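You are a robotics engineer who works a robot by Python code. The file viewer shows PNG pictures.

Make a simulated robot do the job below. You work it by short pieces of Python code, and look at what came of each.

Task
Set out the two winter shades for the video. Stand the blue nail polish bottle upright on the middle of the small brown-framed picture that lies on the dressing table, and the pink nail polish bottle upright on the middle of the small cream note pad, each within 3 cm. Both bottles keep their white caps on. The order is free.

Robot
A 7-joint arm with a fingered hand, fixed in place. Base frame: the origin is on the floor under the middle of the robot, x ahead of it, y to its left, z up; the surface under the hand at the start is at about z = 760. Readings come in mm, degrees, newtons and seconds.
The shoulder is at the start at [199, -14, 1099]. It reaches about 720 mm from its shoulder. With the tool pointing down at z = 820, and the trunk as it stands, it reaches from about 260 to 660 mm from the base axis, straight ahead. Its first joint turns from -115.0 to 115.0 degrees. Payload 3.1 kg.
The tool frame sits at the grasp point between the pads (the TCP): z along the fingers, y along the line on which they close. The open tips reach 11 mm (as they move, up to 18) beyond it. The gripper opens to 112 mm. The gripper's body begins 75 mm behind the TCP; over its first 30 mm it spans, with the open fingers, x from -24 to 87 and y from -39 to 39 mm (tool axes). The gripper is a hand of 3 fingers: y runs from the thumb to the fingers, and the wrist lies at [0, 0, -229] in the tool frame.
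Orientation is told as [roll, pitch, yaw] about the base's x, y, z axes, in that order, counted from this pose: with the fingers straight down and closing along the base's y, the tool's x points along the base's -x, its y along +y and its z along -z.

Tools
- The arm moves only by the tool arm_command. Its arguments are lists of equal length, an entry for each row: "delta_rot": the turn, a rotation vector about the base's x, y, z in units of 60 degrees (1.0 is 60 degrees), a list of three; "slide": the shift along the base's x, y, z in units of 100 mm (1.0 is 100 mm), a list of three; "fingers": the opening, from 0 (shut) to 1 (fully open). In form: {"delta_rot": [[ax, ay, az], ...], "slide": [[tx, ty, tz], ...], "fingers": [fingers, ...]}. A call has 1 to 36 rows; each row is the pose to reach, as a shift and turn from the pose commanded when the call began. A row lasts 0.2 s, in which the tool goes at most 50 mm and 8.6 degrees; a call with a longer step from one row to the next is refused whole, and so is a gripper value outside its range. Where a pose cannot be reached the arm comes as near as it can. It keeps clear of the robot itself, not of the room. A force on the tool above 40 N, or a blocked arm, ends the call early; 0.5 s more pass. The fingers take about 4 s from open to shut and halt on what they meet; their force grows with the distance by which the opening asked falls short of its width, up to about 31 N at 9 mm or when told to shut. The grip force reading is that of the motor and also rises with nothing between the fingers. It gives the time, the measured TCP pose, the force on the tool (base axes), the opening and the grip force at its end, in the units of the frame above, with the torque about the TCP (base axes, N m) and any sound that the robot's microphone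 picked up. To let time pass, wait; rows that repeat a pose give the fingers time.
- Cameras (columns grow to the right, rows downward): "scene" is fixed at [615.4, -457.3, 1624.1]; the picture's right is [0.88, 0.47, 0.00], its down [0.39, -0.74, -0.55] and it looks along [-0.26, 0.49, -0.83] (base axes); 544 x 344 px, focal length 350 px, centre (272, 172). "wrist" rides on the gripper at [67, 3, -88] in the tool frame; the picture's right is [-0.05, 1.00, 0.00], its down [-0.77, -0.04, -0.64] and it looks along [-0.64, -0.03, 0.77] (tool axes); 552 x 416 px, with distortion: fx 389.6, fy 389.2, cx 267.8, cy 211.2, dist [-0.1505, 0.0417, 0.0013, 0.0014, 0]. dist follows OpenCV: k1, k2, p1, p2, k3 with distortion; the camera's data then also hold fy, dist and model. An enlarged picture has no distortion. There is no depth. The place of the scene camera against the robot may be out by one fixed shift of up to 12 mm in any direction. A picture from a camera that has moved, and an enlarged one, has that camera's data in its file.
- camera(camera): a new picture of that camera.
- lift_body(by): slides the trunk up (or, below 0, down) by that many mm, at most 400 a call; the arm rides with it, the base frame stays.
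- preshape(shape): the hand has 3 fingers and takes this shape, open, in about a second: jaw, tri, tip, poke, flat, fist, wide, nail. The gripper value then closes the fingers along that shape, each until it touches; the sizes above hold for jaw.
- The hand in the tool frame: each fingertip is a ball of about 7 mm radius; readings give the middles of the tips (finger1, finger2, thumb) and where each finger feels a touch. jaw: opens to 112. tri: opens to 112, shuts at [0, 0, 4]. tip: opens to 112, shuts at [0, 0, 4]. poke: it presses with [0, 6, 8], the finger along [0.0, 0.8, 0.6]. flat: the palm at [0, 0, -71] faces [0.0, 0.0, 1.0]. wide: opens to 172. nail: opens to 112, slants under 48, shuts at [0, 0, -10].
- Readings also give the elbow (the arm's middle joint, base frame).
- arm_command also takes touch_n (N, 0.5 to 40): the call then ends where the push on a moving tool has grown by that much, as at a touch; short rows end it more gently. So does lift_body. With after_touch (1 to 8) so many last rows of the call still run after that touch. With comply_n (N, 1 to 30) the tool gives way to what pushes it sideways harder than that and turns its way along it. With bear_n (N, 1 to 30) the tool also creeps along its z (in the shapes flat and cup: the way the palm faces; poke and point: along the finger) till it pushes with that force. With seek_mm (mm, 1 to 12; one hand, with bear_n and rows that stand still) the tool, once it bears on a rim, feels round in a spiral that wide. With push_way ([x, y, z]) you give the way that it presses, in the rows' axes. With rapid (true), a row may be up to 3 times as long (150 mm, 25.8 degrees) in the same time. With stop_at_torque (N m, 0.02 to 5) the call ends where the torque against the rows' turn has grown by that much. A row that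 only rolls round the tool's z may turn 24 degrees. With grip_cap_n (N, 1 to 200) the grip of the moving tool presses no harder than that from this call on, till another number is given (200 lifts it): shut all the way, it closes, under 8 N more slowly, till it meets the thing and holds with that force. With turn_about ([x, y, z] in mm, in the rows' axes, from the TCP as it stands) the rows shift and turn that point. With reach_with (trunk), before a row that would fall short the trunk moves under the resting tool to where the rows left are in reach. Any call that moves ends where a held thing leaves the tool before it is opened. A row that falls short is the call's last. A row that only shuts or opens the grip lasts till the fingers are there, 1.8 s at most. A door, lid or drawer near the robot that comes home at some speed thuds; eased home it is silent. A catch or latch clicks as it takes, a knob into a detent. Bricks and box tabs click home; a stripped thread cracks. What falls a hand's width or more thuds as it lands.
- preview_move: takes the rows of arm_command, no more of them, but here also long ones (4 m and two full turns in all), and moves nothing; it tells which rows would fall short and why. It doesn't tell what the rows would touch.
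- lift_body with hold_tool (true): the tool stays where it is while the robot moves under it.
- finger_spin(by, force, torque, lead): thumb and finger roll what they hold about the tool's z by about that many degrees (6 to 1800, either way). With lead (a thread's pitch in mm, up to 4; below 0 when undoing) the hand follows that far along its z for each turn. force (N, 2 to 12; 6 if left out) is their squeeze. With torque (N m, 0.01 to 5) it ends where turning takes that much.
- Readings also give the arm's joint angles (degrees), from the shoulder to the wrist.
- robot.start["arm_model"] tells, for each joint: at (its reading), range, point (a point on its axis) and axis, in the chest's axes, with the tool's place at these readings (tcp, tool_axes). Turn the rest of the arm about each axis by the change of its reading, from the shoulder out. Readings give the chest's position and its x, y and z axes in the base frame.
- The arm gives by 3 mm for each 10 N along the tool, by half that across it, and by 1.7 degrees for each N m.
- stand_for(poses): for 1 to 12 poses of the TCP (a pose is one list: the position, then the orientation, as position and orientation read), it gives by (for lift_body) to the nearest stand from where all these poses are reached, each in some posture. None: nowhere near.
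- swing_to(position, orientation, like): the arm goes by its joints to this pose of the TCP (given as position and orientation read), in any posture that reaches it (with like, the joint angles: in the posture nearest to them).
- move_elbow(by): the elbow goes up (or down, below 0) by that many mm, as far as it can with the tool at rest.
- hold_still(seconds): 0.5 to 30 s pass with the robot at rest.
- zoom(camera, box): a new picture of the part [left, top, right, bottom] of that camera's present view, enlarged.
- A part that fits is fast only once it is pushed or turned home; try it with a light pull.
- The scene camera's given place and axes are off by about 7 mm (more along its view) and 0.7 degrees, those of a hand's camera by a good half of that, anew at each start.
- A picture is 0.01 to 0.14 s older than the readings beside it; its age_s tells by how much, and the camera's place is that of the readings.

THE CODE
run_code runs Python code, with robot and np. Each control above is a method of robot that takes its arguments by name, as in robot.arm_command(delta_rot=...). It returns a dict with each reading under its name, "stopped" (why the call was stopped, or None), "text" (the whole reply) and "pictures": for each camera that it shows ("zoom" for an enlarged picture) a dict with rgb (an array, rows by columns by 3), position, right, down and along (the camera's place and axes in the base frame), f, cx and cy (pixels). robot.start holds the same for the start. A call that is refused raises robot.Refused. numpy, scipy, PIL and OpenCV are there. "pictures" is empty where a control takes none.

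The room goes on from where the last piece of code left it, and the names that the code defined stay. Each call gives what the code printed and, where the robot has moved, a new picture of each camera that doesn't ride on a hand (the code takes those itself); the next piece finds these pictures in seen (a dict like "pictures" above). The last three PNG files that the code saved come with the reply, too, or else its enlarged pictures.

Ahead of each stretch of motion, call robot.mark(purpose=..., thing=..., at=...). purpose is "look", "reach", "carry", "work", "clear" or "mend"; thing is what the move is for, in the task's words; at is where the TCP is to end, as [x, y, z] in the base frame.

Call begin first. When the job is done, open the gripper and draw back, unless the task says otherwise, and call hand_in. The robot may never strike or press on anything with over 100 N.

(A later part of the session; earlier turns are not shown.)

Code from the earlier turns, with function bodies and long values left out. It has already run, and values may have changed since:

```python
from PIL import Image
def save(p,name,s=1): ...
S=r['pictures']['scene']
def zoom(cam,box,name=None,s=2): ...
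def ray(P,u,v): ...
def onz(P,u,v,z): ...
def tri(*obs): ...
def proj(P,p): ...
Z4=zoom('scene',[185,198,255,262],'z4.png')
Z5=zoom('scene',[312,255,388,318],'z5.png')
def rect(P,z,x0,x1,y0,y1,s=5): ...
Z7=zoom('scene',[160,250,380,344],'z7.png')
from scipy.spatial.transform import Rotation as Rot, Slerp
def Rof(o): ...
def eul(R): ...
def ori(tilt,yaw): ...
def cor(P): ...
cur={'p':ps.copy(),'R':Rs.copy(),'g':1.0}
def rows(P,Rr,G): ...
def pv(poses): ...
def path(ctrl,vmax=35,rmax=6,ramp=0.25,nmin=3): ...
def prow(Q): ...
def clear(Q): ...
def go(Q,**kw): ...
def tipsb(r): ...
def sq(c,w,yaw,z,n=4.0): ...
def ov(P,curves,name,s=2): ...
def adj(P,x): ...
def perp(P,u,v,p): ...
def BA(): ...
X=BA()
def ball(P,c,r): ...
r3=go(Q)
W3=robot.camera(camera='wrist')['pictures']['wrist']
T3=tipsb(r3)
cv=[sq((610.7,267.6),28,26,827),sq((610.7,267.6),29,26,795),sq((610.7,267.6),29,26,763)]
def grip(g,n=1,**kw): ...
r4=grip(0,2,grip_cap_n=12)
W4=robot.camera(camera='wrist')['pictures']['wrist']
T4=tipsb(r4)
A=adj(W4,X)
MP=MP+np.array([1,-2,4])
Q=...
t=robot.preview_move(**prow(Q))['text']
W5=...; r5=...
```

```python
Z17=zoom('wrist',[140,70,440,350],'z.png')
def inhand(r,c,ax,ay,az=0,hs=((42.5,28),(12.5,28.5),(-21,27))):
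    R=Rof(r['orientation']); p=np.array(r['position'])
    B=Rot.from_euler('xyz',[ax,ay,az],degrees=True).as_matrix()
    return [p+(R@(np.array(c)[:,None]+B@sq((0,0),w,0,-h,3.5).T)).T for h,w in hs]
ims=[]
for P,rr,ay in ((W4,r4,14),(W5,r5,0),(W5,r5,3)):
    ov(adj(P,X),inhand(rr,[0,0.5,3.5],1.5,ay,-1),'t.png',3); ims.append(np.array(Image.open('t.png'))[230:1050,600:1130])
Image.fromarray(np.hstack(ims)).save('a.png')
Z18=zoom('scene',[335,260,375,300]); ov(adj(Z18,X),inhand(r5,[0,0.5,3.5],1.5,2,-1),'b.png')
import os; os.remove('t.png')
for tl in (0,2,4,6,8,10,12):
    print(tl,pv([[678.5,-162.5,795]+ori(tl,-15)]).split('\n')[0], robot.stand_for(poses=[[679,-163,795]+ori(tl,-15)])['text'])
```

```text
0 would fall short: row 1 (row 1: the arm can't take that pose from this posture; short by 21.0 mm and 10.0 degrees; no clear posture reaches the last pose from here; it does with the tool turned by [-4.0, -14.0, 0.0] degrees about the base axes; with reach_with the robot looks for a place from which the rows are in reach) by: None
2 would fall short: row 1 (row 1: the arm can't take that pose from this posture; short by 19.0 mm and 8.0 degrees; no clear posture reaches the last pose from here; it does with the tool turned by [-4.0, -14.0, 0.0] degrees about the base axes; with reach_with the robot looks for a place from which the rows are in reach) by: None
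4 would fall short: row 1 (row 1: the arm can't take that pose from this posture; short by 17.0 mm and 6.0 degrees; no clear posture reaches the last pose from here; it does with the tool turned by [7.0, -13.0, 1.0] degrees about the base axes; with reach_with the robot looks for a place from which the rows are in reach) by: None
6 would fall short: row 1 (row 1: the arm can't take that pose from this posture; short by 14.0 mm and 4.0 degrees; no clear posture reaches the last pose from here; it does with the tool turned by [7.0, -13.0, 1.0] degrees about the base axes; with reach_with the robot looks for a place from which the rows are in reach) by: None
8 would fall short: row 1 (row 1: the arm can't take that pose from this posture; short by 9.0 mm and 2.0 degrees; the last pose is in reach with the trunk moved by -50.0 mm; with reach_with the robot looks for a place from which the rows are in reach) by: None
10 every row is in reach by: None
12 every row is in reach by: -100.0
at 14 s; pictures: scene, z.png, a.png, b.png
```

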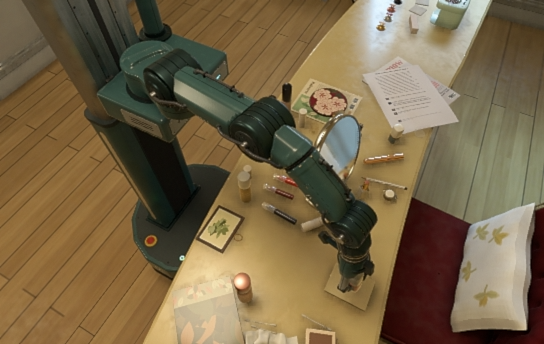

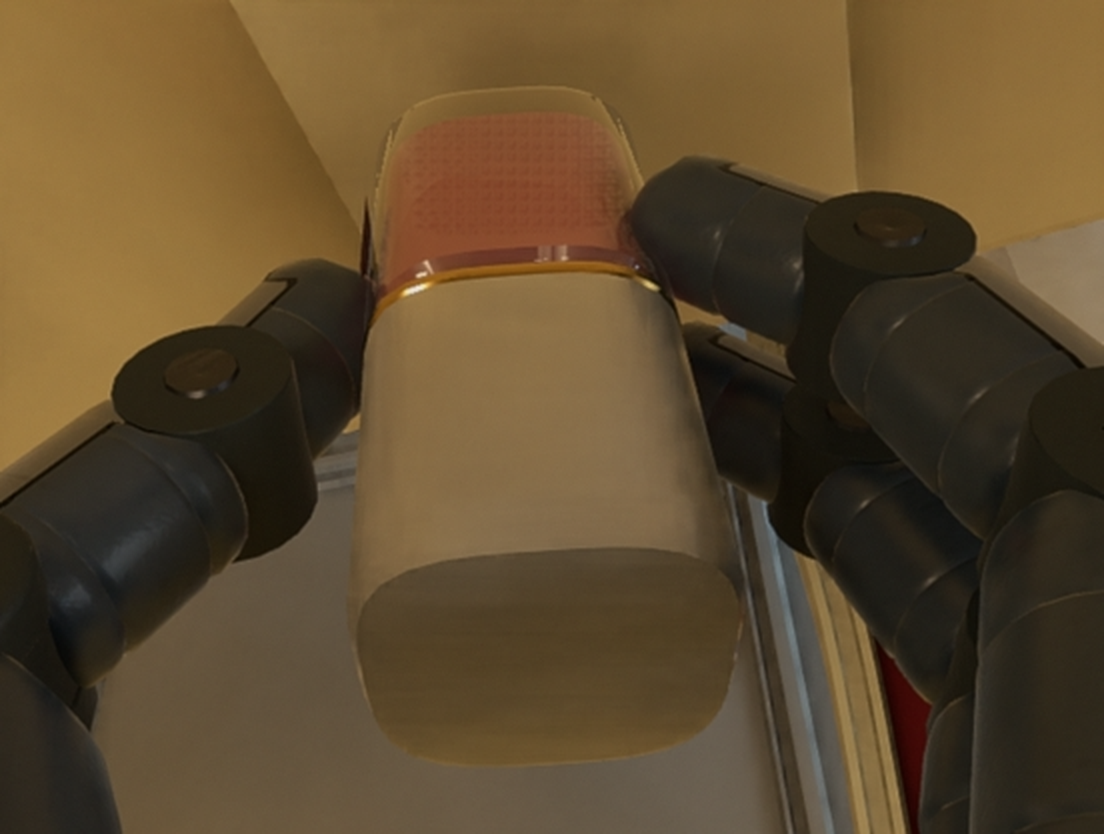

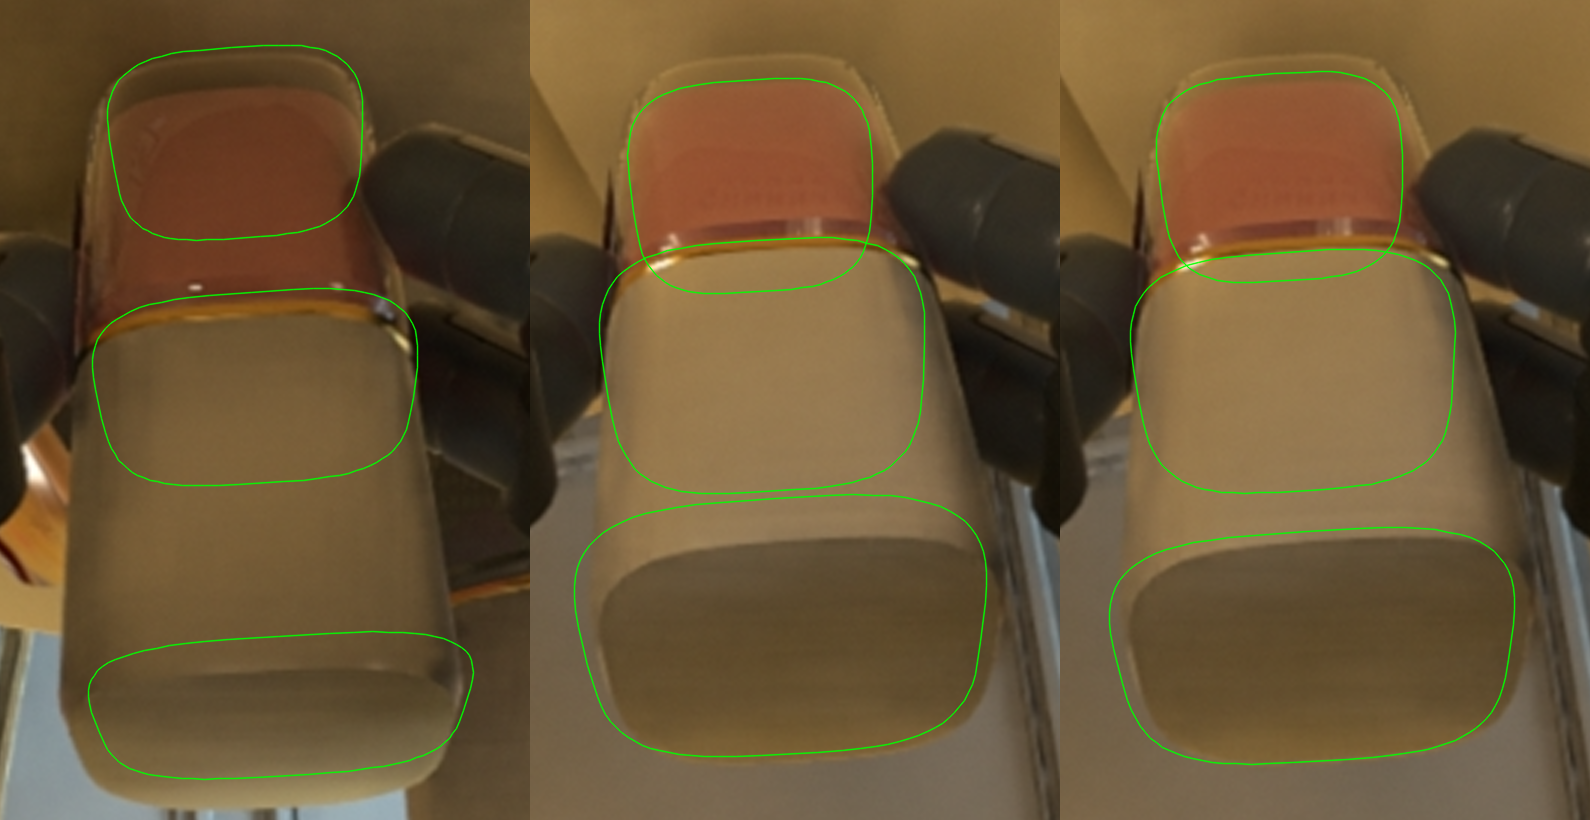

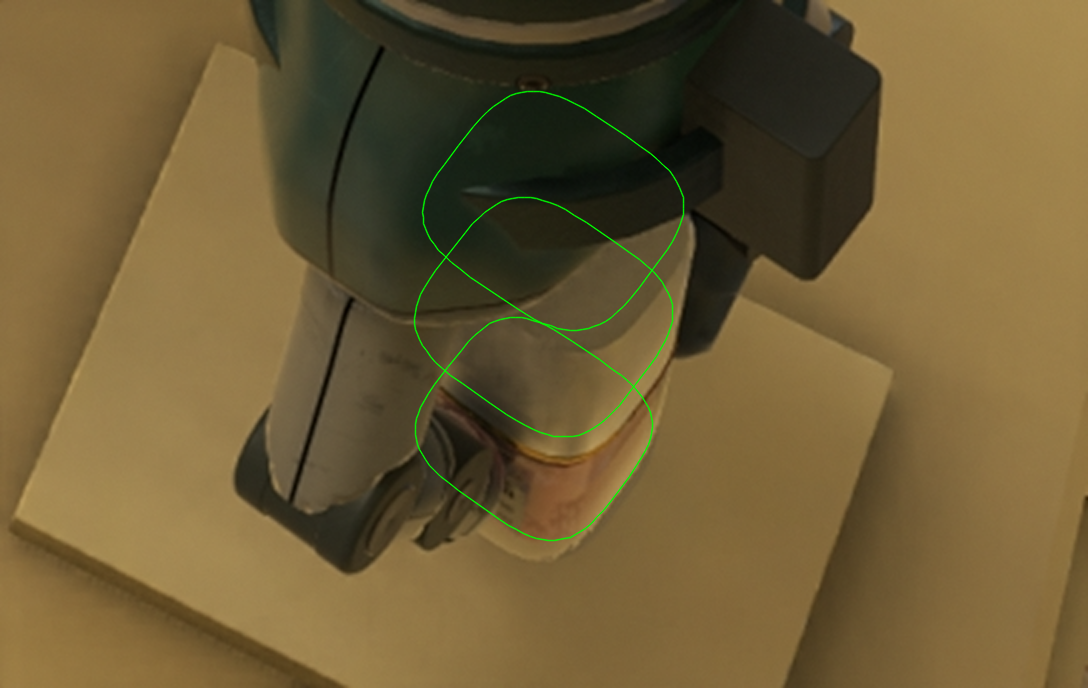

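```python
A=adj(W5,X)
for z in (765,771): print(z,[onz(A,u/2,v/2,z).round(1) for u,v in [(286,2),(448,287),(768,2),(792,258)]])
for z in (765,771): print([onz(adj(Z5,X),u/2,v/2,z).round(1) for u,v in [(392,81),(822,290),(709,610),(263,382)]])
print('swab',tri((A,88/2,237/2),(adj(Z7,X),838/2,615/2)))
for tl in (5,6,7,8,9):
    for d in (0,3,6,9,12,15,18,21):
        t=pv([[678.5-d*.966,-161+d*.259,792]+ori(tl,-15)])
        if 'every row' in t: print(tl,d); break
```

```text
765 [array([ 642. , -200.5,  765. ]), array([ 715.2, -200. ,  765. ]), array([ 668.2, -120.8,  765. ]), array([ 731., -121.,  765.])]
771 [array([ 640. , -197.9,  771. ]), array([ 710. , -197.5,  771. ]), array([ 665. , -121.8,  771. ]), array([ 725.1, -122. ,  771. ])]
[array([ 628.8, -122.7,  765. ]), array([ 731.2, -122.5,  765. ]), array([ 731.4, -198.5,  765. ]), array([ 629. , -198.7,  765. ])]
[array([ 628.7, -125. ,  771. ]), array([ 730.4, -124.8,  771. ]), array([ 730.6, -200.3,  771. ]), array([ 628.9, -200.5,  771. ])]
swab (array([ 673.1, -273.2,  763.8]), [0.2, 0.2])
5 18
6 15
7 12
8 9
9 6
at 14 s; pictures: scene
```

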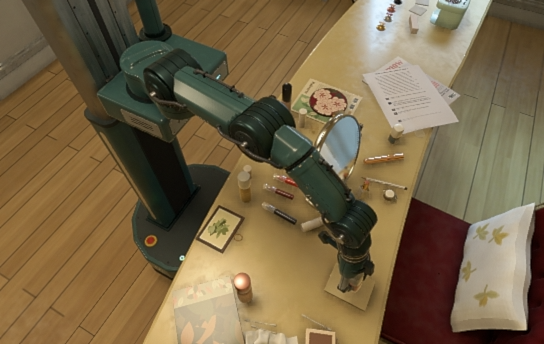

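```python
Q1=path([[667,-158,815,0,-10,-15,0],[666,-157.7,799,0,-7,-15,0]],vmax=6,rmax=2)
Q2=np.array([[666,-157.7,z,0,-7,-15,0] for z in np.arange(797.5,783,-1.5)])
Q=np.vstack([Q1,Q2]); t=robot.preview_move(**prow(Q))['text']; print(len(Q),t)
if 'every row' in t:
    robot.mark(purpose='carry',thing='pink nail polish bottle',at=[668,-161,793])
    r6=go(Q,touch_n=2.5)
    W6=robot.camera(camera='wrist')['pictures']['wrist']; save(W6,'w.png',2)
    Z19=zoom('scene',[320,250,385,315],'z.png')
```

```text
17 every row is in reach
fingertips at the last pose, as now bent (base frame): [[661.0, -139.0, 780.0], [681.0, -143.0, 783.0], [661.0, -177.0, 783.0]]
t: 17.2
position: [666.2, -160.5, 797.1]
orientation: [0.2, -7.2, -14.9]
contact_force: [0.3, -0.8, 0.7]
ft_torque: [0.01, 0.03, -0.01]
finger_gap: 24.1
grip_force: 12.3
shape: jaw
fingertips: [[9.7, 16.7, 3.4], [-10.3, 18.0, 3.6], [0.1, -19.2, 3.2]]
touch: [[8.0, 12.9, 4.1], [-7.5, 13.5, 3.6], [0.0, -14.1, 3.3]]
joint angles: [17.2, -3.0, 90.1, 23.3, 0.0, 59.4, -89.3]
elbow: [421.4, -96.5, 1086.2]
joints allow a turn about the tool's z of: [260.0, -80.0]
trunk travel left (down, up): [-696.0, 294.0]
chest position: [2.2, -1.1, 1118.9]
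chest axes: [[1.0, 0.0, -0.0023], [0.0, 1.0, -0.0002], [0.0023, 0.0002, 1.0]]
stopped in row 11: the force on the tool changed by as much as was asked; the commanded pose now lies on the row's line, as far along as the tool got
at 17 s; pictures: scene, w.png, z.png
```

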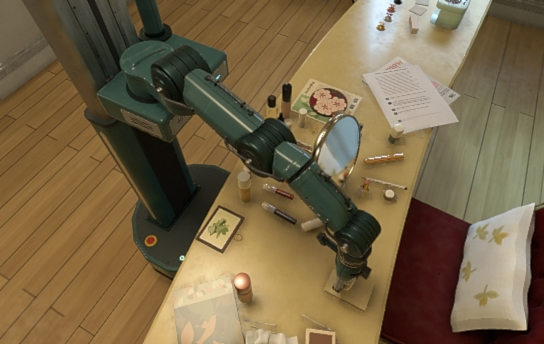

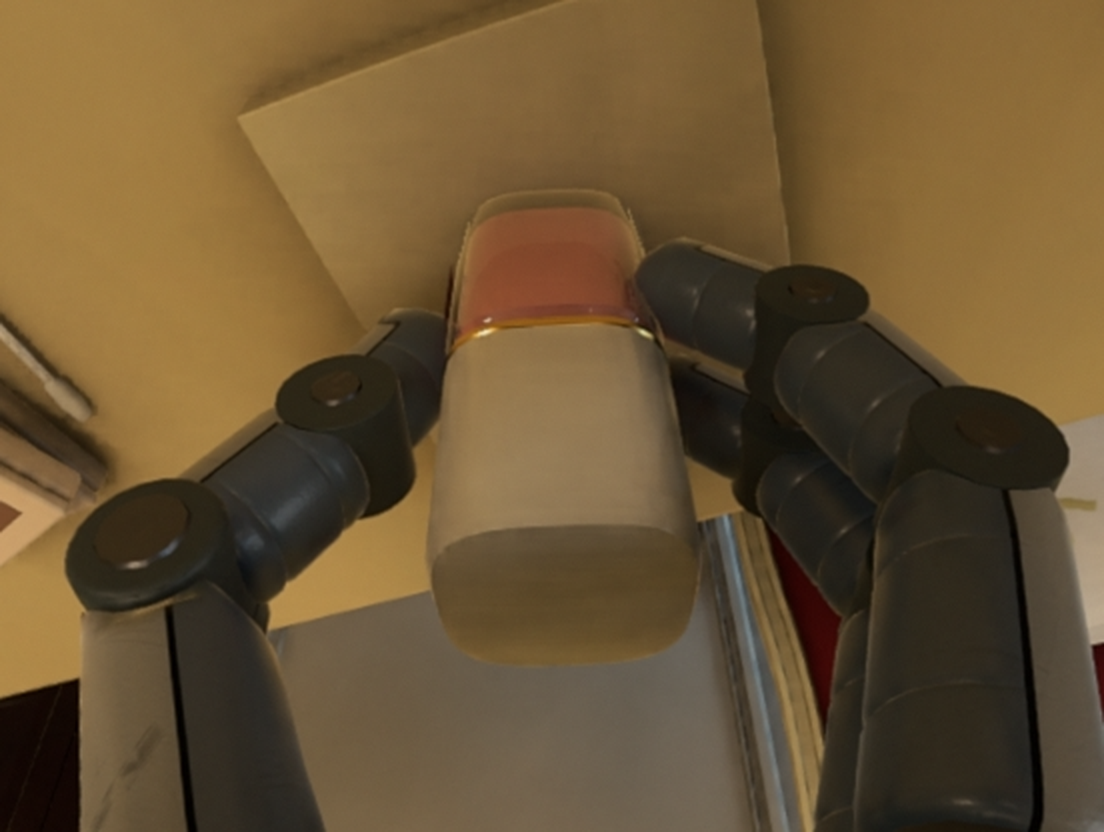

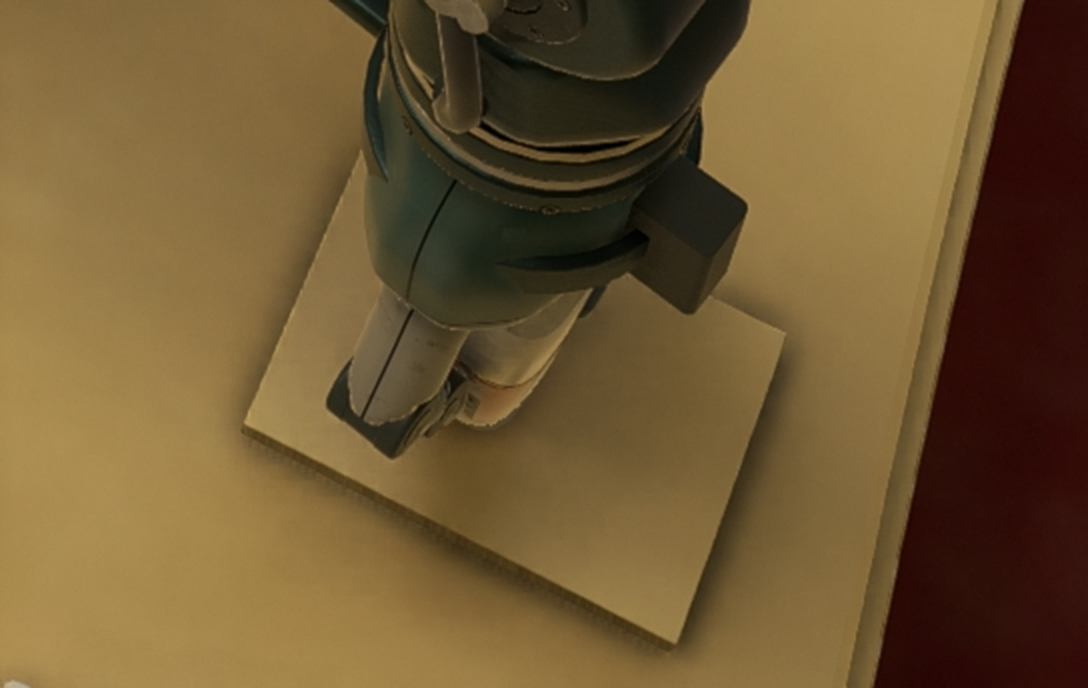

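```python
cur['p']=np.array([666,-157.7,795.5]); cur['e']=np.array([0,-7,-15.]); cur['R']=Rof(cur['e'])
robot.mark(purpose='clear',thing='pink nail polish bottle',at=[666,-160,797])
r7=grip(56/112,1)
W7=robot.camera(camera='wrist')['pictures']['wrist']; save(W7,'w.png',2)
Z20=zoom('scene',[320,250,385,315],'z.png')
Z21=zoom('scene',[360,112,424,164]); ov(adj(Z21,X),[sq((640.5,320.6),28,48,827)],'b.png')
for yw in (30,36,42,48):
  for tl in (16,18,20,22,24,26,28):
    t=pv([[600,-160,1100]+ori(14,-13),[590,260,1100]+ori(18,25),[640,321,784]+ori(tl,yw)])
    if 'every row' in t: print(yw,tl,clear(np.array([[640,321,z,0,-tl,yw,0] for z in (784,820,860,900)]))); break
```

```text
t: 18.8
position: [666.2, -160.7, 797.0]
orientation: [0.2, -7.2, -14.9]
contact_force: [0.4, -0.4, -0.3]
mean force: [0.08, -0.12, 0.43]
ft_torque: [0.0, 0.03, 0.01]
finger_gap: 55.3
grip_force: 0.1
shape: jaw
fingertips: [[9.8, 33.3, 4.6], [-10.7, 34.0, 4.1], [0.3, -35.4, 3.8]]
joint angles: [17.3, -3.0, 90.1, 23.3, 0.0, 59.4, -89.3]
elbow: [421.4, -96.5, 1086.2]
joints allow a turn about the tool's z of: [260.0, -80.0]
trunk travel left (down, up): [-696.0, 294.0]
chest position: [2.2, -1.1, 1119.0]
chest axes: [[1.0, 0.0, -0.0023], [0.0, 1.0, -0.0002], [0.0023, 0.0002, 1.0]]
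30 16 [76, 89, 75, 76]
36 18 [65, 82, 66, 66]
42 18 [62, 76, 59, 59]
48 18 [59, 72, 53, 53]
at 19 s; pictures: scene, w.png, z.png, b.png
```

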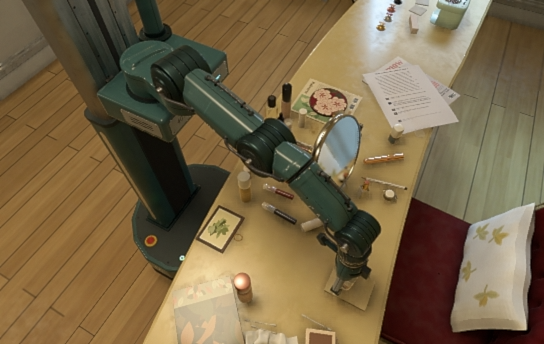

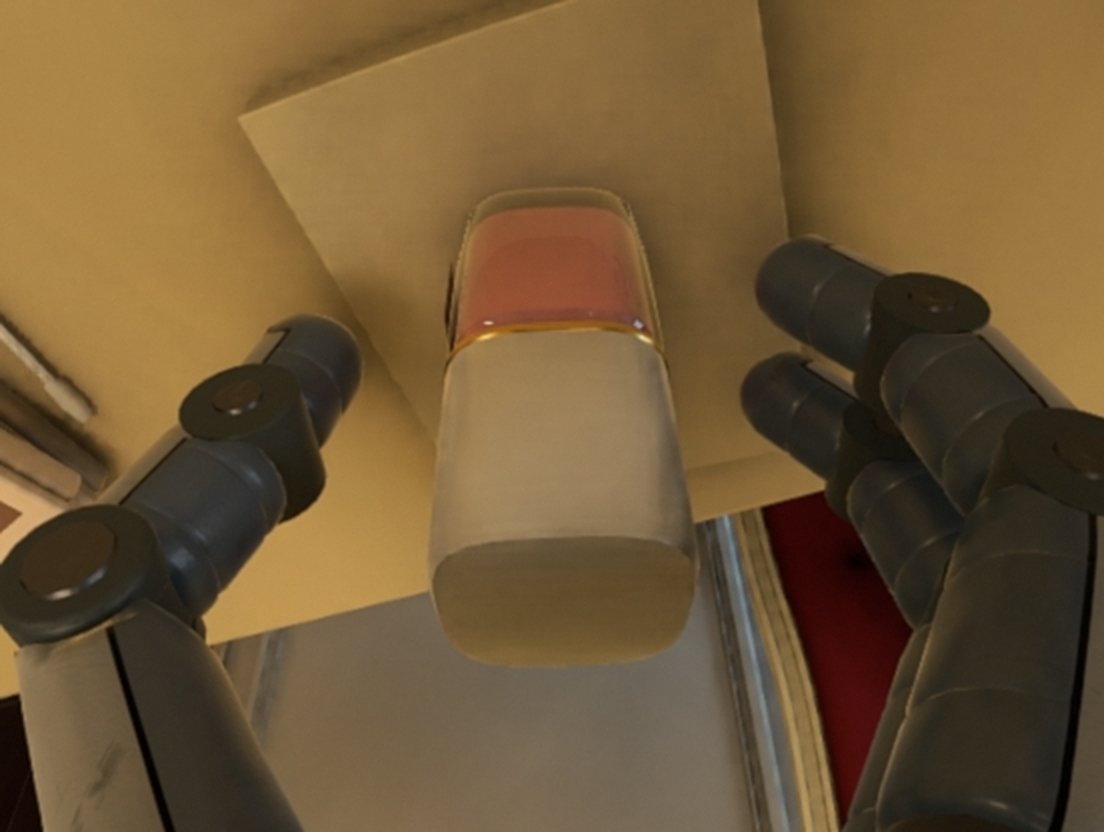

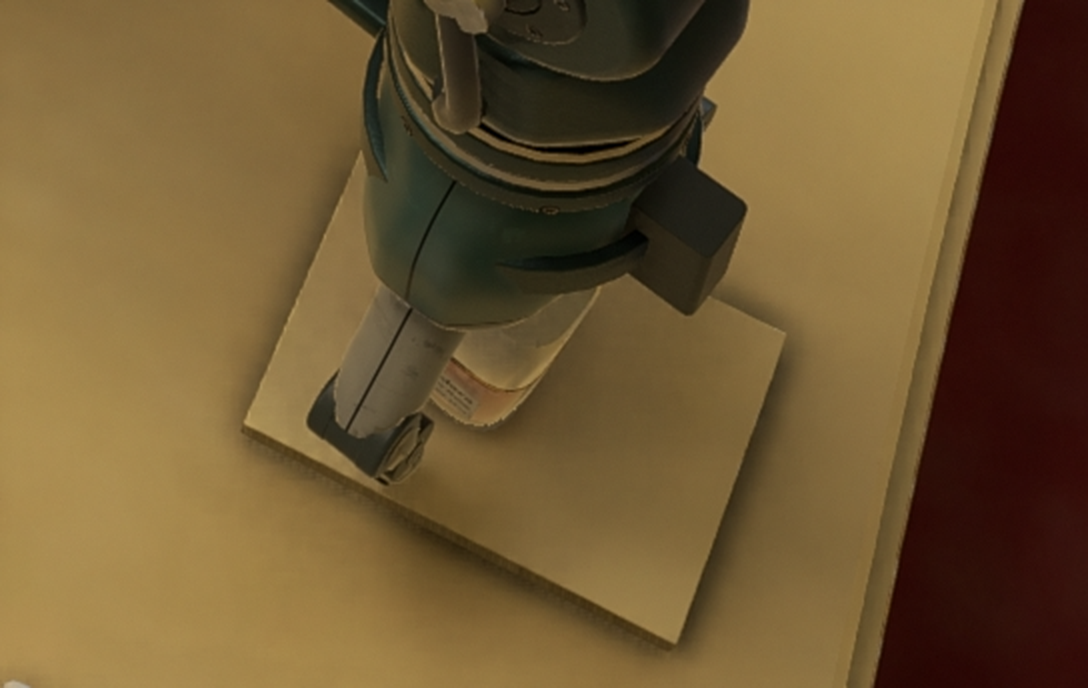

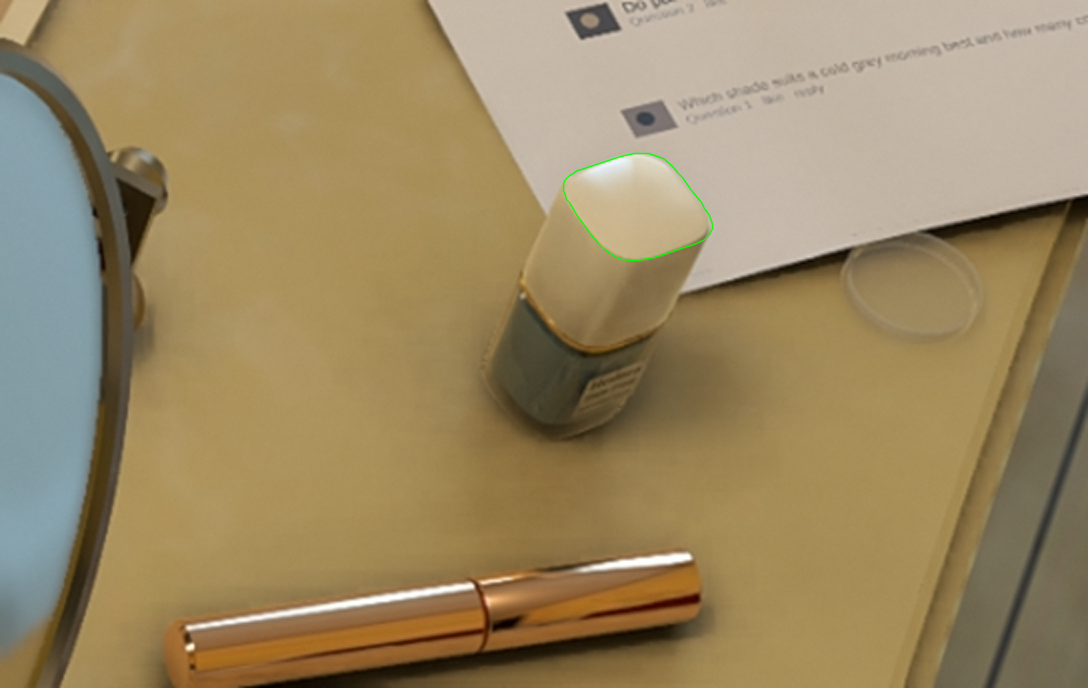

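```python
g=56/112
Q=path([[660,-156.5,900,0,-12,-15,g],[600,-155,1100,0,-14,-11,g],[580,55,1115,0,-16,12,g],[600,292,1095,0,-19,35,g],[636,320,950,0,-19,47,g],[639,321,858,0,-19,47,g]],vmax=42,ramp=.18)
print(len(Q),clear(Q)); t=robot.preview_move(**prow(Q))['text']; print(t)
if 'every row' in t and min(clear(Q))>25 and len(Q)<=36:
    robot.mark(purpose='reach',thing='blue nail polish bottle',at=[639.5,320,786])
    r8=go(Q)
    W8=robot.camera(camera='wrist')['pictures']['wrist']
    cb=[sq((640.5,320.6),27,48,828),sq((640.5,320.6),28.5,48,797),sq((640.5,320.6),28,48,763)]
    A=adj(W8,X); ov(A,cb+[ball(A,t,7.3) for t in tipsb(r8)],'a.png')
    Z22=zoom('scene',[312,255,388,318],'z.png')
```

```text
28 [77, 74, 70, 66, 64, 77, 93, 112, 121, 114, 101, 86, 73, 65, 61, 63, 72, 89, 108, 124, 114, 96, 79, 58, 50, 50, 53, 54]
every row is in reach
fingertips at the last pose, as now bent (base frame): [[608.0, 337.0, 853.0], [621.0, 351.0, 859.0], [665.0, 297.0, 856.0]]
t: 24.6
position: [640.9, 319.1, 860.4]
orientation: [-0.2, -19.1, 47.1]
contact_force: [0.4, -0.2, -0.7]
ft_torque: [0.01, -0.03, -0.02]
finger_gap: 55.5
grip_force: 0.0
shape: jaw
fingertips: [[9.8, 33.3, 4.6], [-10.7, 34.0, 4.1], [0.3, -35.4, 3.8]]
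joint angles: [-10.7, -20.6, 75.0, 41.0, 7.0, 45.6, -109.9]
elbow: [395.7, 148.6, 1146.4]
joints allow a turn about the tool's z of: [290.0, -60.0]
trunk travel left (down, up): [-696.0, 294.0]
chest position: [1.6, 2.5, 1119.7]
chest axes: [[1.0, 0.0, -0.0022], [0.0, 1.0, -0.0024], [0.0022, 0.0024, 1.0]]
at 25 s; pictures: scene, a.png, z.png
```

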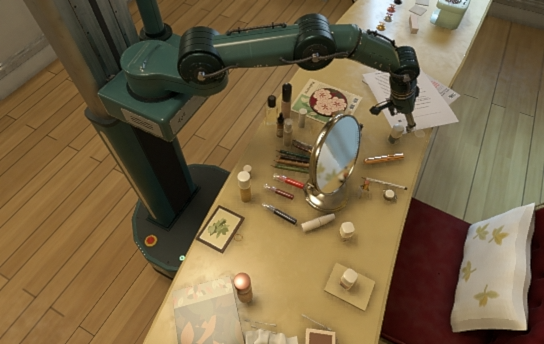

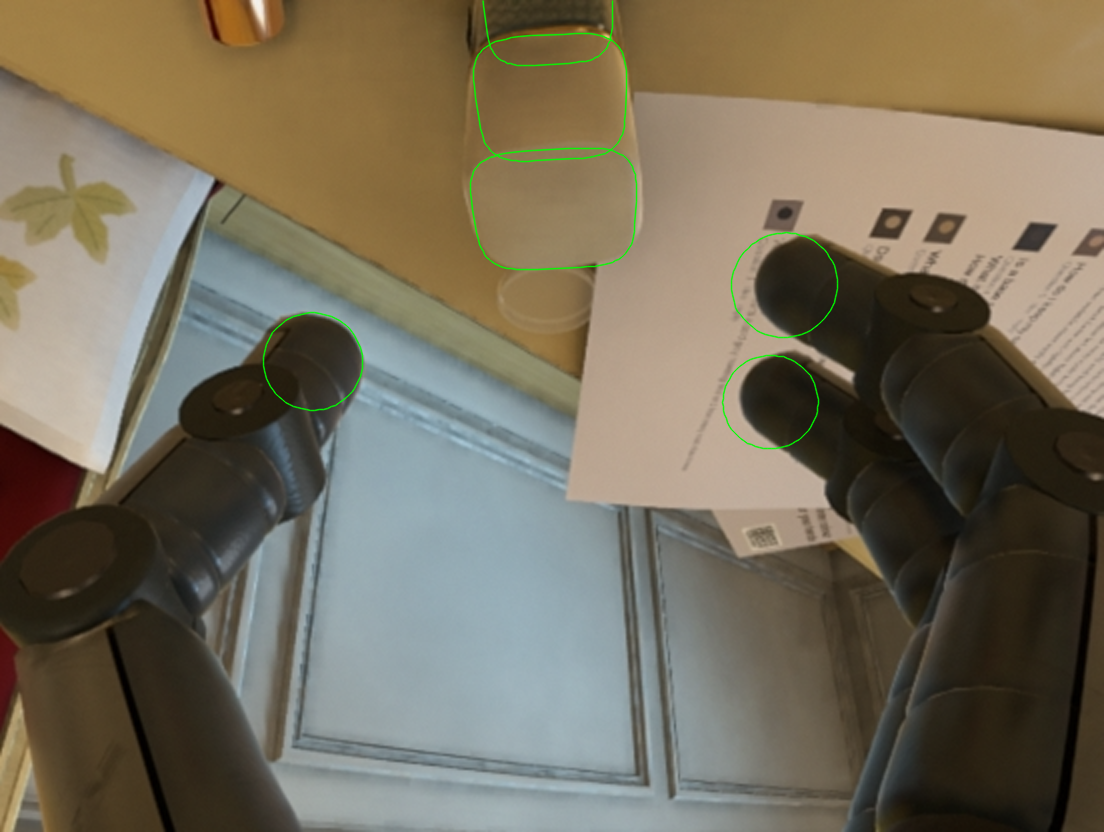

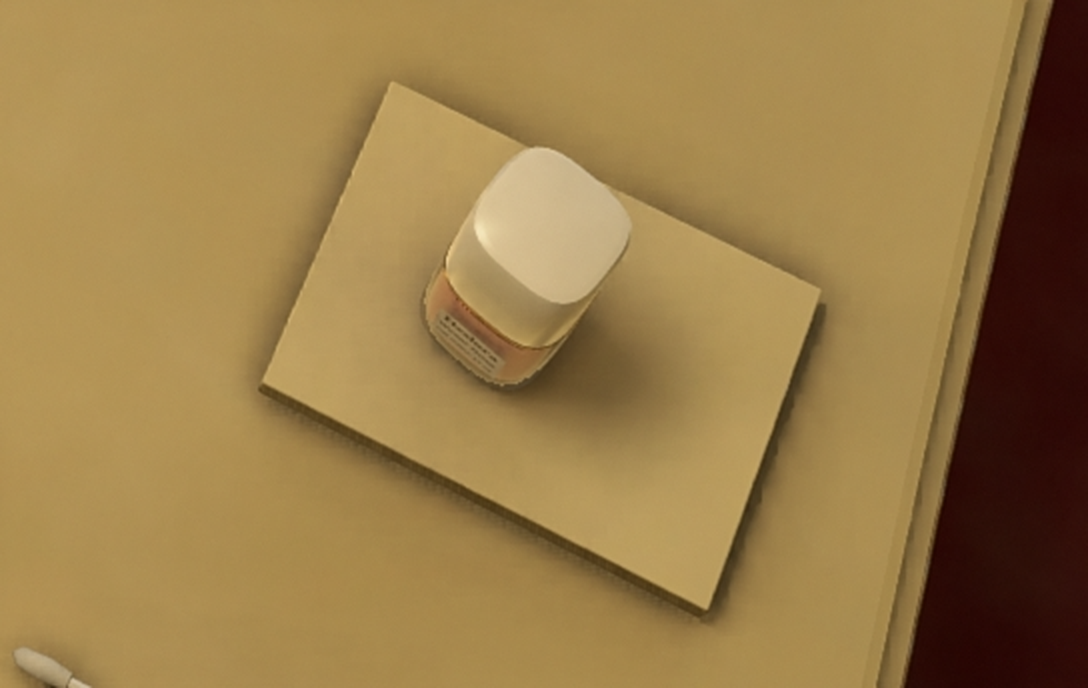

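```python
print('pink at',onz(adj(Z22,X),553/2,226/2,834))
Q=path([[639,321.3,830,0,-19,48,50/112],[639,321.3,784,0,-19,48,44/112]],vmax=14)
t=robot.preview_move(**prow(Q))['text']; print(len(Q),clear(Q),t)
if 'every row' in t:
    r9=go(Q)
    W9=robot.camera(camera='wrist')['pictures']['wrist']
    print(np.round(tipsb(r9),1))
    A=adj(W9,X); ov(A,cb+[ball(A,t,7.3) for t in tipsb(r9)],'a.png')
    Z23=zoom('scene',[365,105,425,160],'z.png')
```

```text
pink at [ 668.64885352 -162.67394698  834.        ]
8 [55, 59, 64, 72, 69, 62, 57, 55] every row is in reach
fingertips at the last pose, as now bent (base frame): [[608.0, 337.0, 779.0], [621.0, 351.0, 785.0], [666.0, 298.0, 782.0]]
t: 27.3
position: [639.8, 320.1, 787.5]
orientation: [-0.1, -18.8, 48.0]
contact_force: [-0.1, 0.5, 0.0]
ft_torque: [-0.04, -0.03, 0.0]
finger_gap: 45.3
grip_force: 0.1
shape: jaw
fingertips: [[10.3, 29.3, 4.2], [-10.3, 29.4, 3.6], [0.4, -30.1, 3.1]]
joint angles: [-17.8, -11.4, 90.6, 27.7, 8.6, 43.9, -114.2]
elbow: [398.7, 157.1, 1082.9]
joints allow a turn about the tool's z of: [290.0, -60.0]
trunk travel left (down, up): [-696.0, 294.0]
chest position: [1.5, 2.3, 1119.7]
chest axes: [[1.0, 0.0, -0.0021], [0.0, 1.0, -0.0023], [0.0021, 0.0023, 1.0]]
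[[612.4 333.5 780.2]
 [625.3 347.9 787.4]
 [662.6 300.4 784.5]]
at 27 s; pictures: scene, a.png, z.png
```

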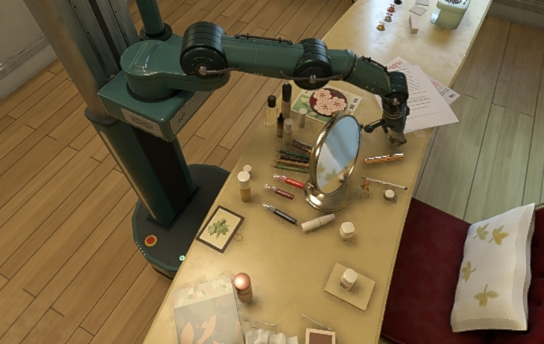

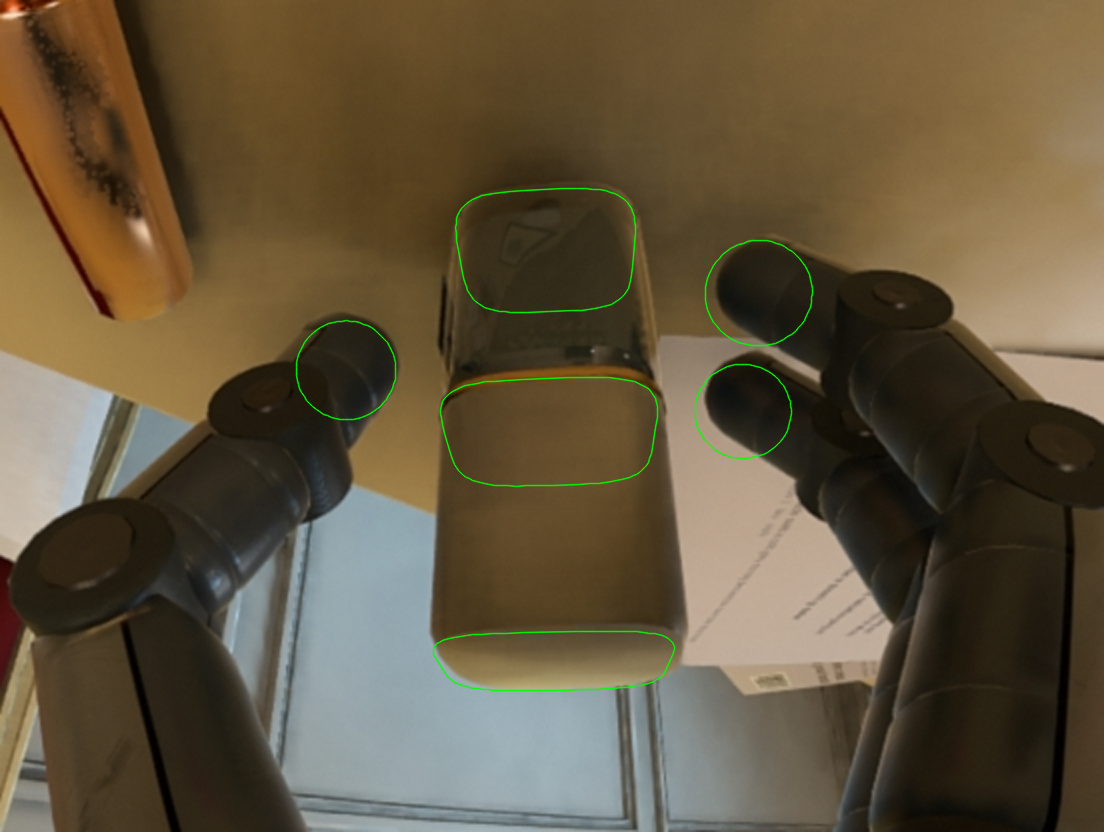

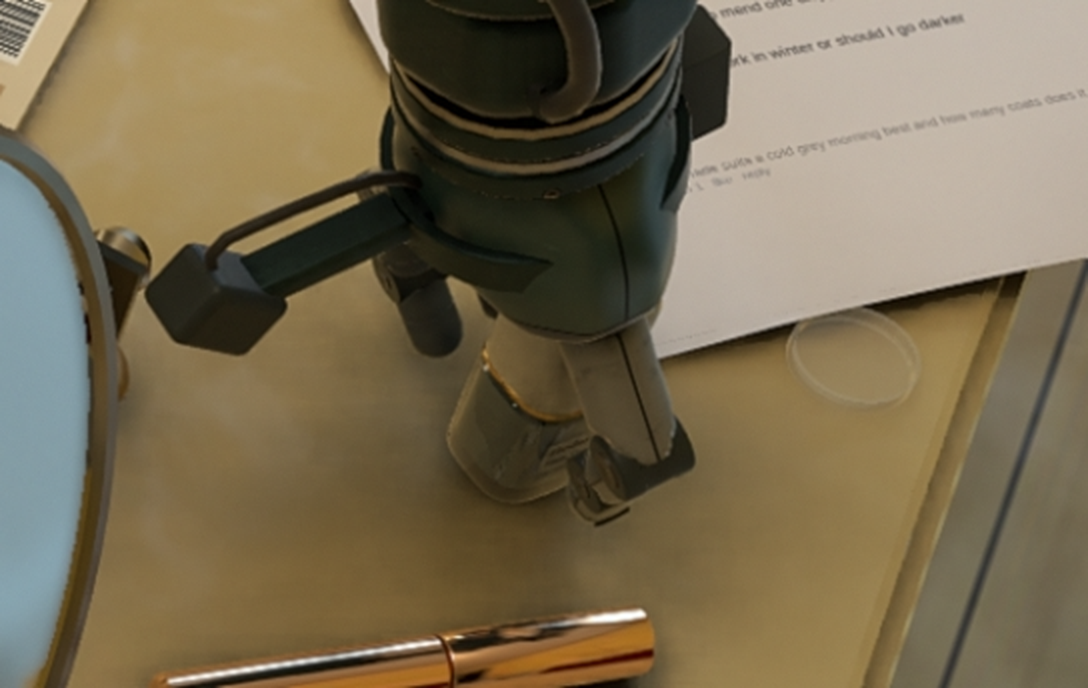

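```python
r10=grip(0,2,grip_cap_n=12)
W10=robot.camera(camera='wrist')['pictures']['wrist']; ov(adj(W10,X),cb,'a.png')
opts={}
for yw in (20,0,-20):
    opts['over',yw]=path([[638,321,880,0,-19,48,0],[600,280,1100,0,-14,40,0],[520,55,1130,0,-8,(48+yw)/2,0],[385,-170,1090,0,-4,yw+3,0],[328,-177,930,0,-3,yw,0],[324,-177,830,0,-3,yw,0]],vmax=40,ramp=.2)
    opts['in',yw]=path([[638,321,870,0,-19,48,0],[520,330,980,0,-10,40,0],[390,170,990,0,-4,(48+yw)/2,0],[380,-60,980,0,-3,yw+3,0],[326,-177,940,0,-3,yw,0],[324,-177,830,0,-3,yw,0]],vmax=40,ramp=.2)
for k,Q in opts.items():
    E=np.vstack([Q,Q[-1]-[0,0,45,0,0,0,0]])
    print(k,len(Q),min(clear(Q)),robot.preview_move(**prow(E))['text'].split('\n')[0])
A=adj(S,X)
print('foundation base',onz(A,615/2.5,493/2.5,763),[onz(A,610/2.5,440/2.5,z).round() for z in (860,880,900)])
print('copper',onz(A,614/2.5,740/2.5,763),[onz(A,605/2.5,700/2.5,z).round() for z in (860,880,900)])
```

```text
t: 29.2
position: [640.0, 320.6, 787.0]
orientation: [-0.1, -18.7, 48.0]
contact_force: [0.0, -0.5, -0.8]
mean force: [0.06, -0.09, -0.1]
ft_torque: [0.02, -0.01, -0.01]
finger_gap: 24.4
grip_force: 9.6
shape: jaw
fingertips: [[10.0, 19.8, 4.4], [-9.5, 18.9, 5.0], [-0.4, -18.7, 3.0]]
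touch: [[7.2, 13.4, 5.2], [-8.0, 14.8, 4.2], [-0.1, -14.2, 3.3]]
joint angles: [-18.3, -10.7, 91.0, 26.9, 8.6, 44.3, -114.3]
elbow: [398.8, 157.3, 1081.5]
joints allow a turn about the tool's z of: [290.0, -60.0]
trunk travel left (down, up): [-696.0, 294.0]
chest position: [1.5, 2.5, 1119.7]
chest axes: [[1.0, 0.0, -0.0022], [0.0, 1.0, -0.0024], [0.0022, 0.0024, 1.0]]
('over', 20) 33 34 every row is in reach
('in', 20) 28 52 every row is in reach
('over', 0) 33 34 every row is in reach
('in', 0) 28 52 every row is in reach
('over', -20) 33 34 every row is in reach
('in', -20) 28 52 every row is in reach
foundation base [336.31018367 -65.22473383 763.        ] [array([332., -58., 860.]), array([340., -68., 880.]), array([347., -79., 900.])]
copper [ 469.04003907 -297.81599359  763.        ] [array([ 462., -290.,  860.]), array([ 466., -295.,  880.]), array([ 470., -299.,  900.])]
at 29 s; pictures: scene, a.png
```

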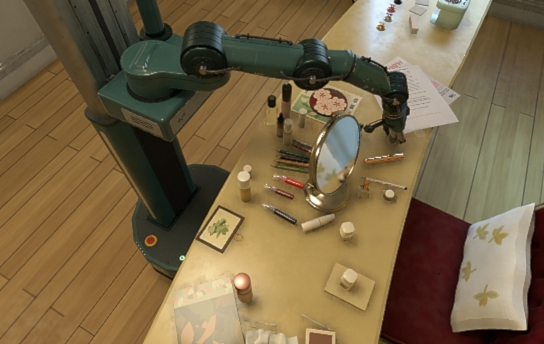

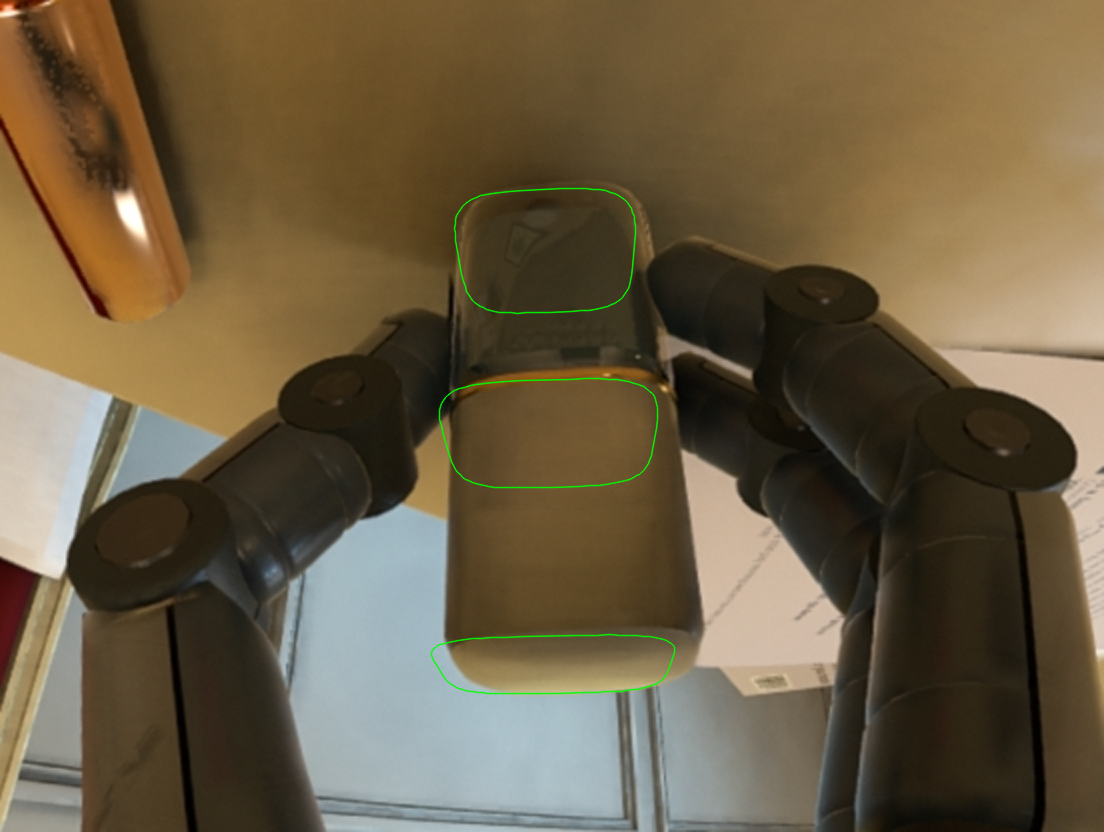

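```python
Q=opts['in',-20]; print(Q[:,:3].round().tolist(),clear(Q))
robot.mark(purpose='carry',thing='blue nail polish bottle',at=[325,-178,793])
r11=go(Q)
W11=robot.camera(camera='wrist')['pictures']['wrist']; save(W11,'w.png',2)
Z24=zoom('scene',[175,180,265,262],'z.png')
```

```text
[[639.0, 321.0, 788.0], [638.0, 321.0, 798.0], [637.0, 321.0, 815.0], [632.0, 322.0, 839.0], [621.0, 322.0, 869.0], [601.0, 324.0, 901.0], [575.0, 326.0, 929.0], [544.0, 321.0, 953.0], [513.0, 306.0, 970.0], [484.0, 282.0, 980.0], [458.0, 254.0, 985.0], [435.0, 222.0, 986.0], [416.0, 188.0, 987.0], [402.0, 152.0, 987.0], [392.0, 115.0, 987.0], [386.0, 76.0, 986.0], [384.0, 37.0, 984.0], [381.0, -1.0, 981.0], [376.0, -39.0, 977.0], [368.0, -77.0, 971.0], [356.0, -113.0, 962.0], [341.0, -144.0, 944.0], [332.0, -164.0, 914.0], [327.0, -172.0, 885.0], [325.0, -176.0, 861.0], [324.0, -177.0, 844.0], [324.0, -177.0, 833.0], [324.0, -177.0, 830.0]] [57, 63, 74, 61, 52, 61, 87, 97, 95, 88, 77, 69, 64, 62, 61, 59, 56, 56, 64, 81, 107, 135, 151, 161, 163, 163, 163, 163]
t: 35.8
position: [324.7, -179.2, 832.5]
orientation: [0.1, -3.1, -19.7]
contact_force: [0.2, -0.6, 0.0]
ft_torque: [-0.01, -0.01, 0.05]
finger_gap: 24.5
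grip_force: 11.6
shape: jaw
fingertips: [[9.1, 18.2, 4.5], [-10.5, 19.1, 3.9], [-0.4, -18.7, 3.0]]
touch: [[7.3, 13.6, 3.9], [-8.8, 15.3, 3.8], [0.1, -13.4, 3.3]]
joint angles: [85.5, -77.2, 39.6, 131.7, -4.8, 5.7, -73.8]
elbow: [241.8, -164.4, 1281.8]
joints allow a turn about the tool's z of: [250.0, -250.0]
trunk travel left (down, up): [-696.0, 294.0]
chest position: [0.1, -0.5, 1121.7]
chest axes: [[1.0, 0.0, -0.0005], [0.0, 1.0, 0.0005], [0.0005, -0.0005, 1.0]]
at 36 s; pictures: scene, w.png, z.png
```

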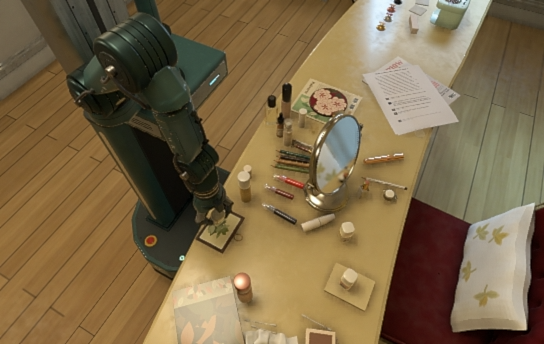

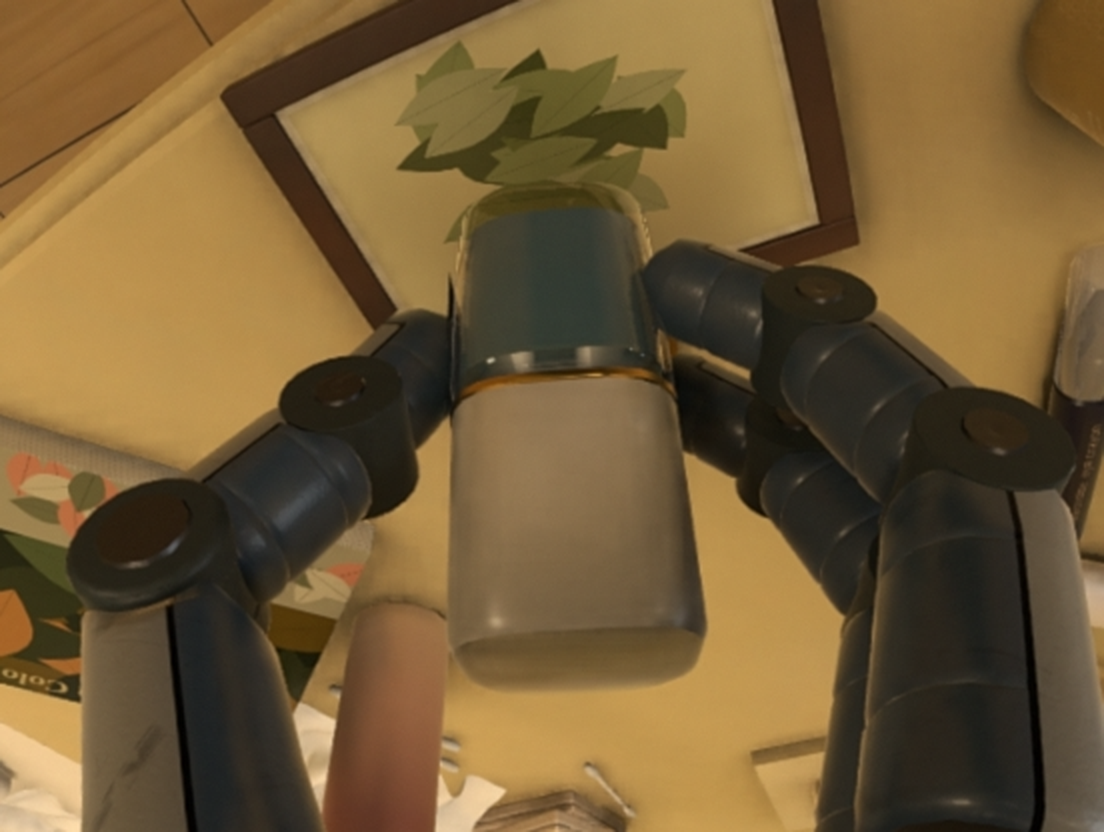

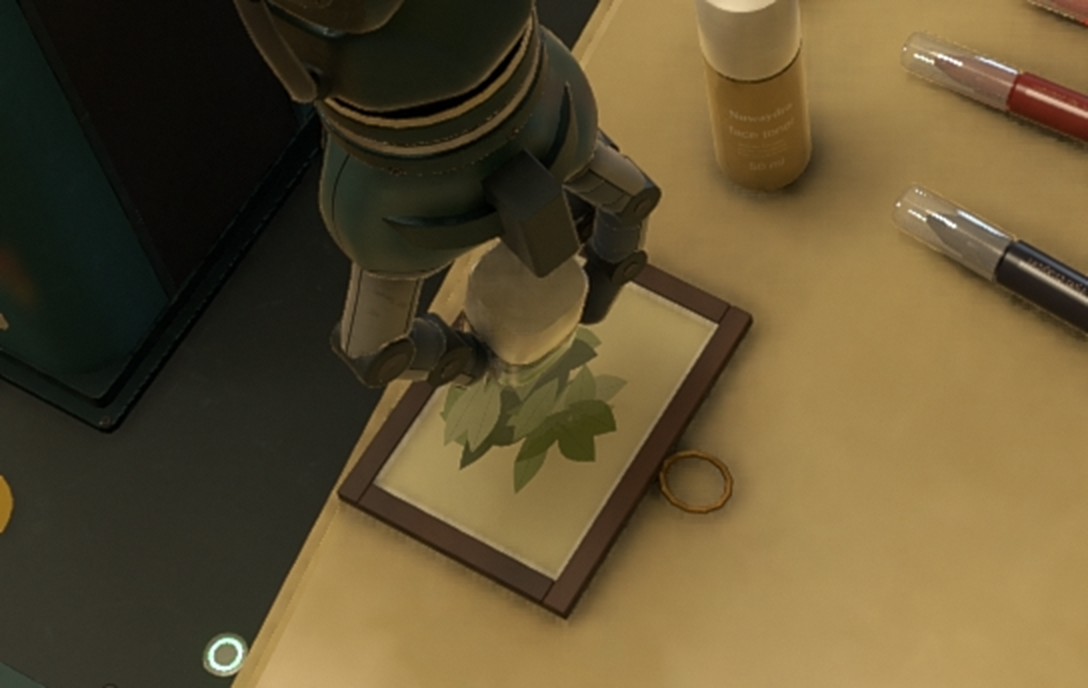

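```python
A=adj(W11,X); B=adj(Z4,X)
c1=tri((A,220/2,95/2),(B,279/2,438/2)); c2=tri((A,859/2,244/2),(B,811/2,209/2)); print(c1,c2,(c1[0]+c2[0])/2)
cand={}
for yw in (-20,-5,10):
    Q1=path([[323.5,-176.5,815,0,-15,yw,0],[323,-176,803,0,-18.5,yw,0]],vmax=6,rmax=4)
    Q2=np.array([[323,-176,z,0,-18.5,yw,0] for z in np.arange(801,779,-1.5)])
    Q=np.vstack([Q1,Q2]); cand[yw]=Q
    print(yw,len(Q),robot.preview_move(**prow(Q))['text'])
```

```text
(array([ 282.3, -233.4,  764.2]), [0.4, 0.4]) (array([ 365.8, -120.4,  766.7]), [1.7, 1.7]) [ 324.05 -176.9   765.45]
-20 22 every row is in reach
fingertips at the last pose, as now bent (base frame): [[321.0, -158.0, 775.0], [339.0, -163.0, 781.0], [317.0, -196.0, 779.0]]
-5 23 every row is in reach
fingertips at the last pose, as now bent (base frame): [[316.0, -159.0, 775.0], [335.0, -159.0, 781.0], [322.0, -196.0, 779.0]]
10 27 every row is in reach
fingertips at the last pose, as now bent (base frame): [[312.0, -161.0, 775.0], [330.0, -157.0, 781.0], [327.0, -196.0, 779.0]]
at 36 s; pictures: scene
```

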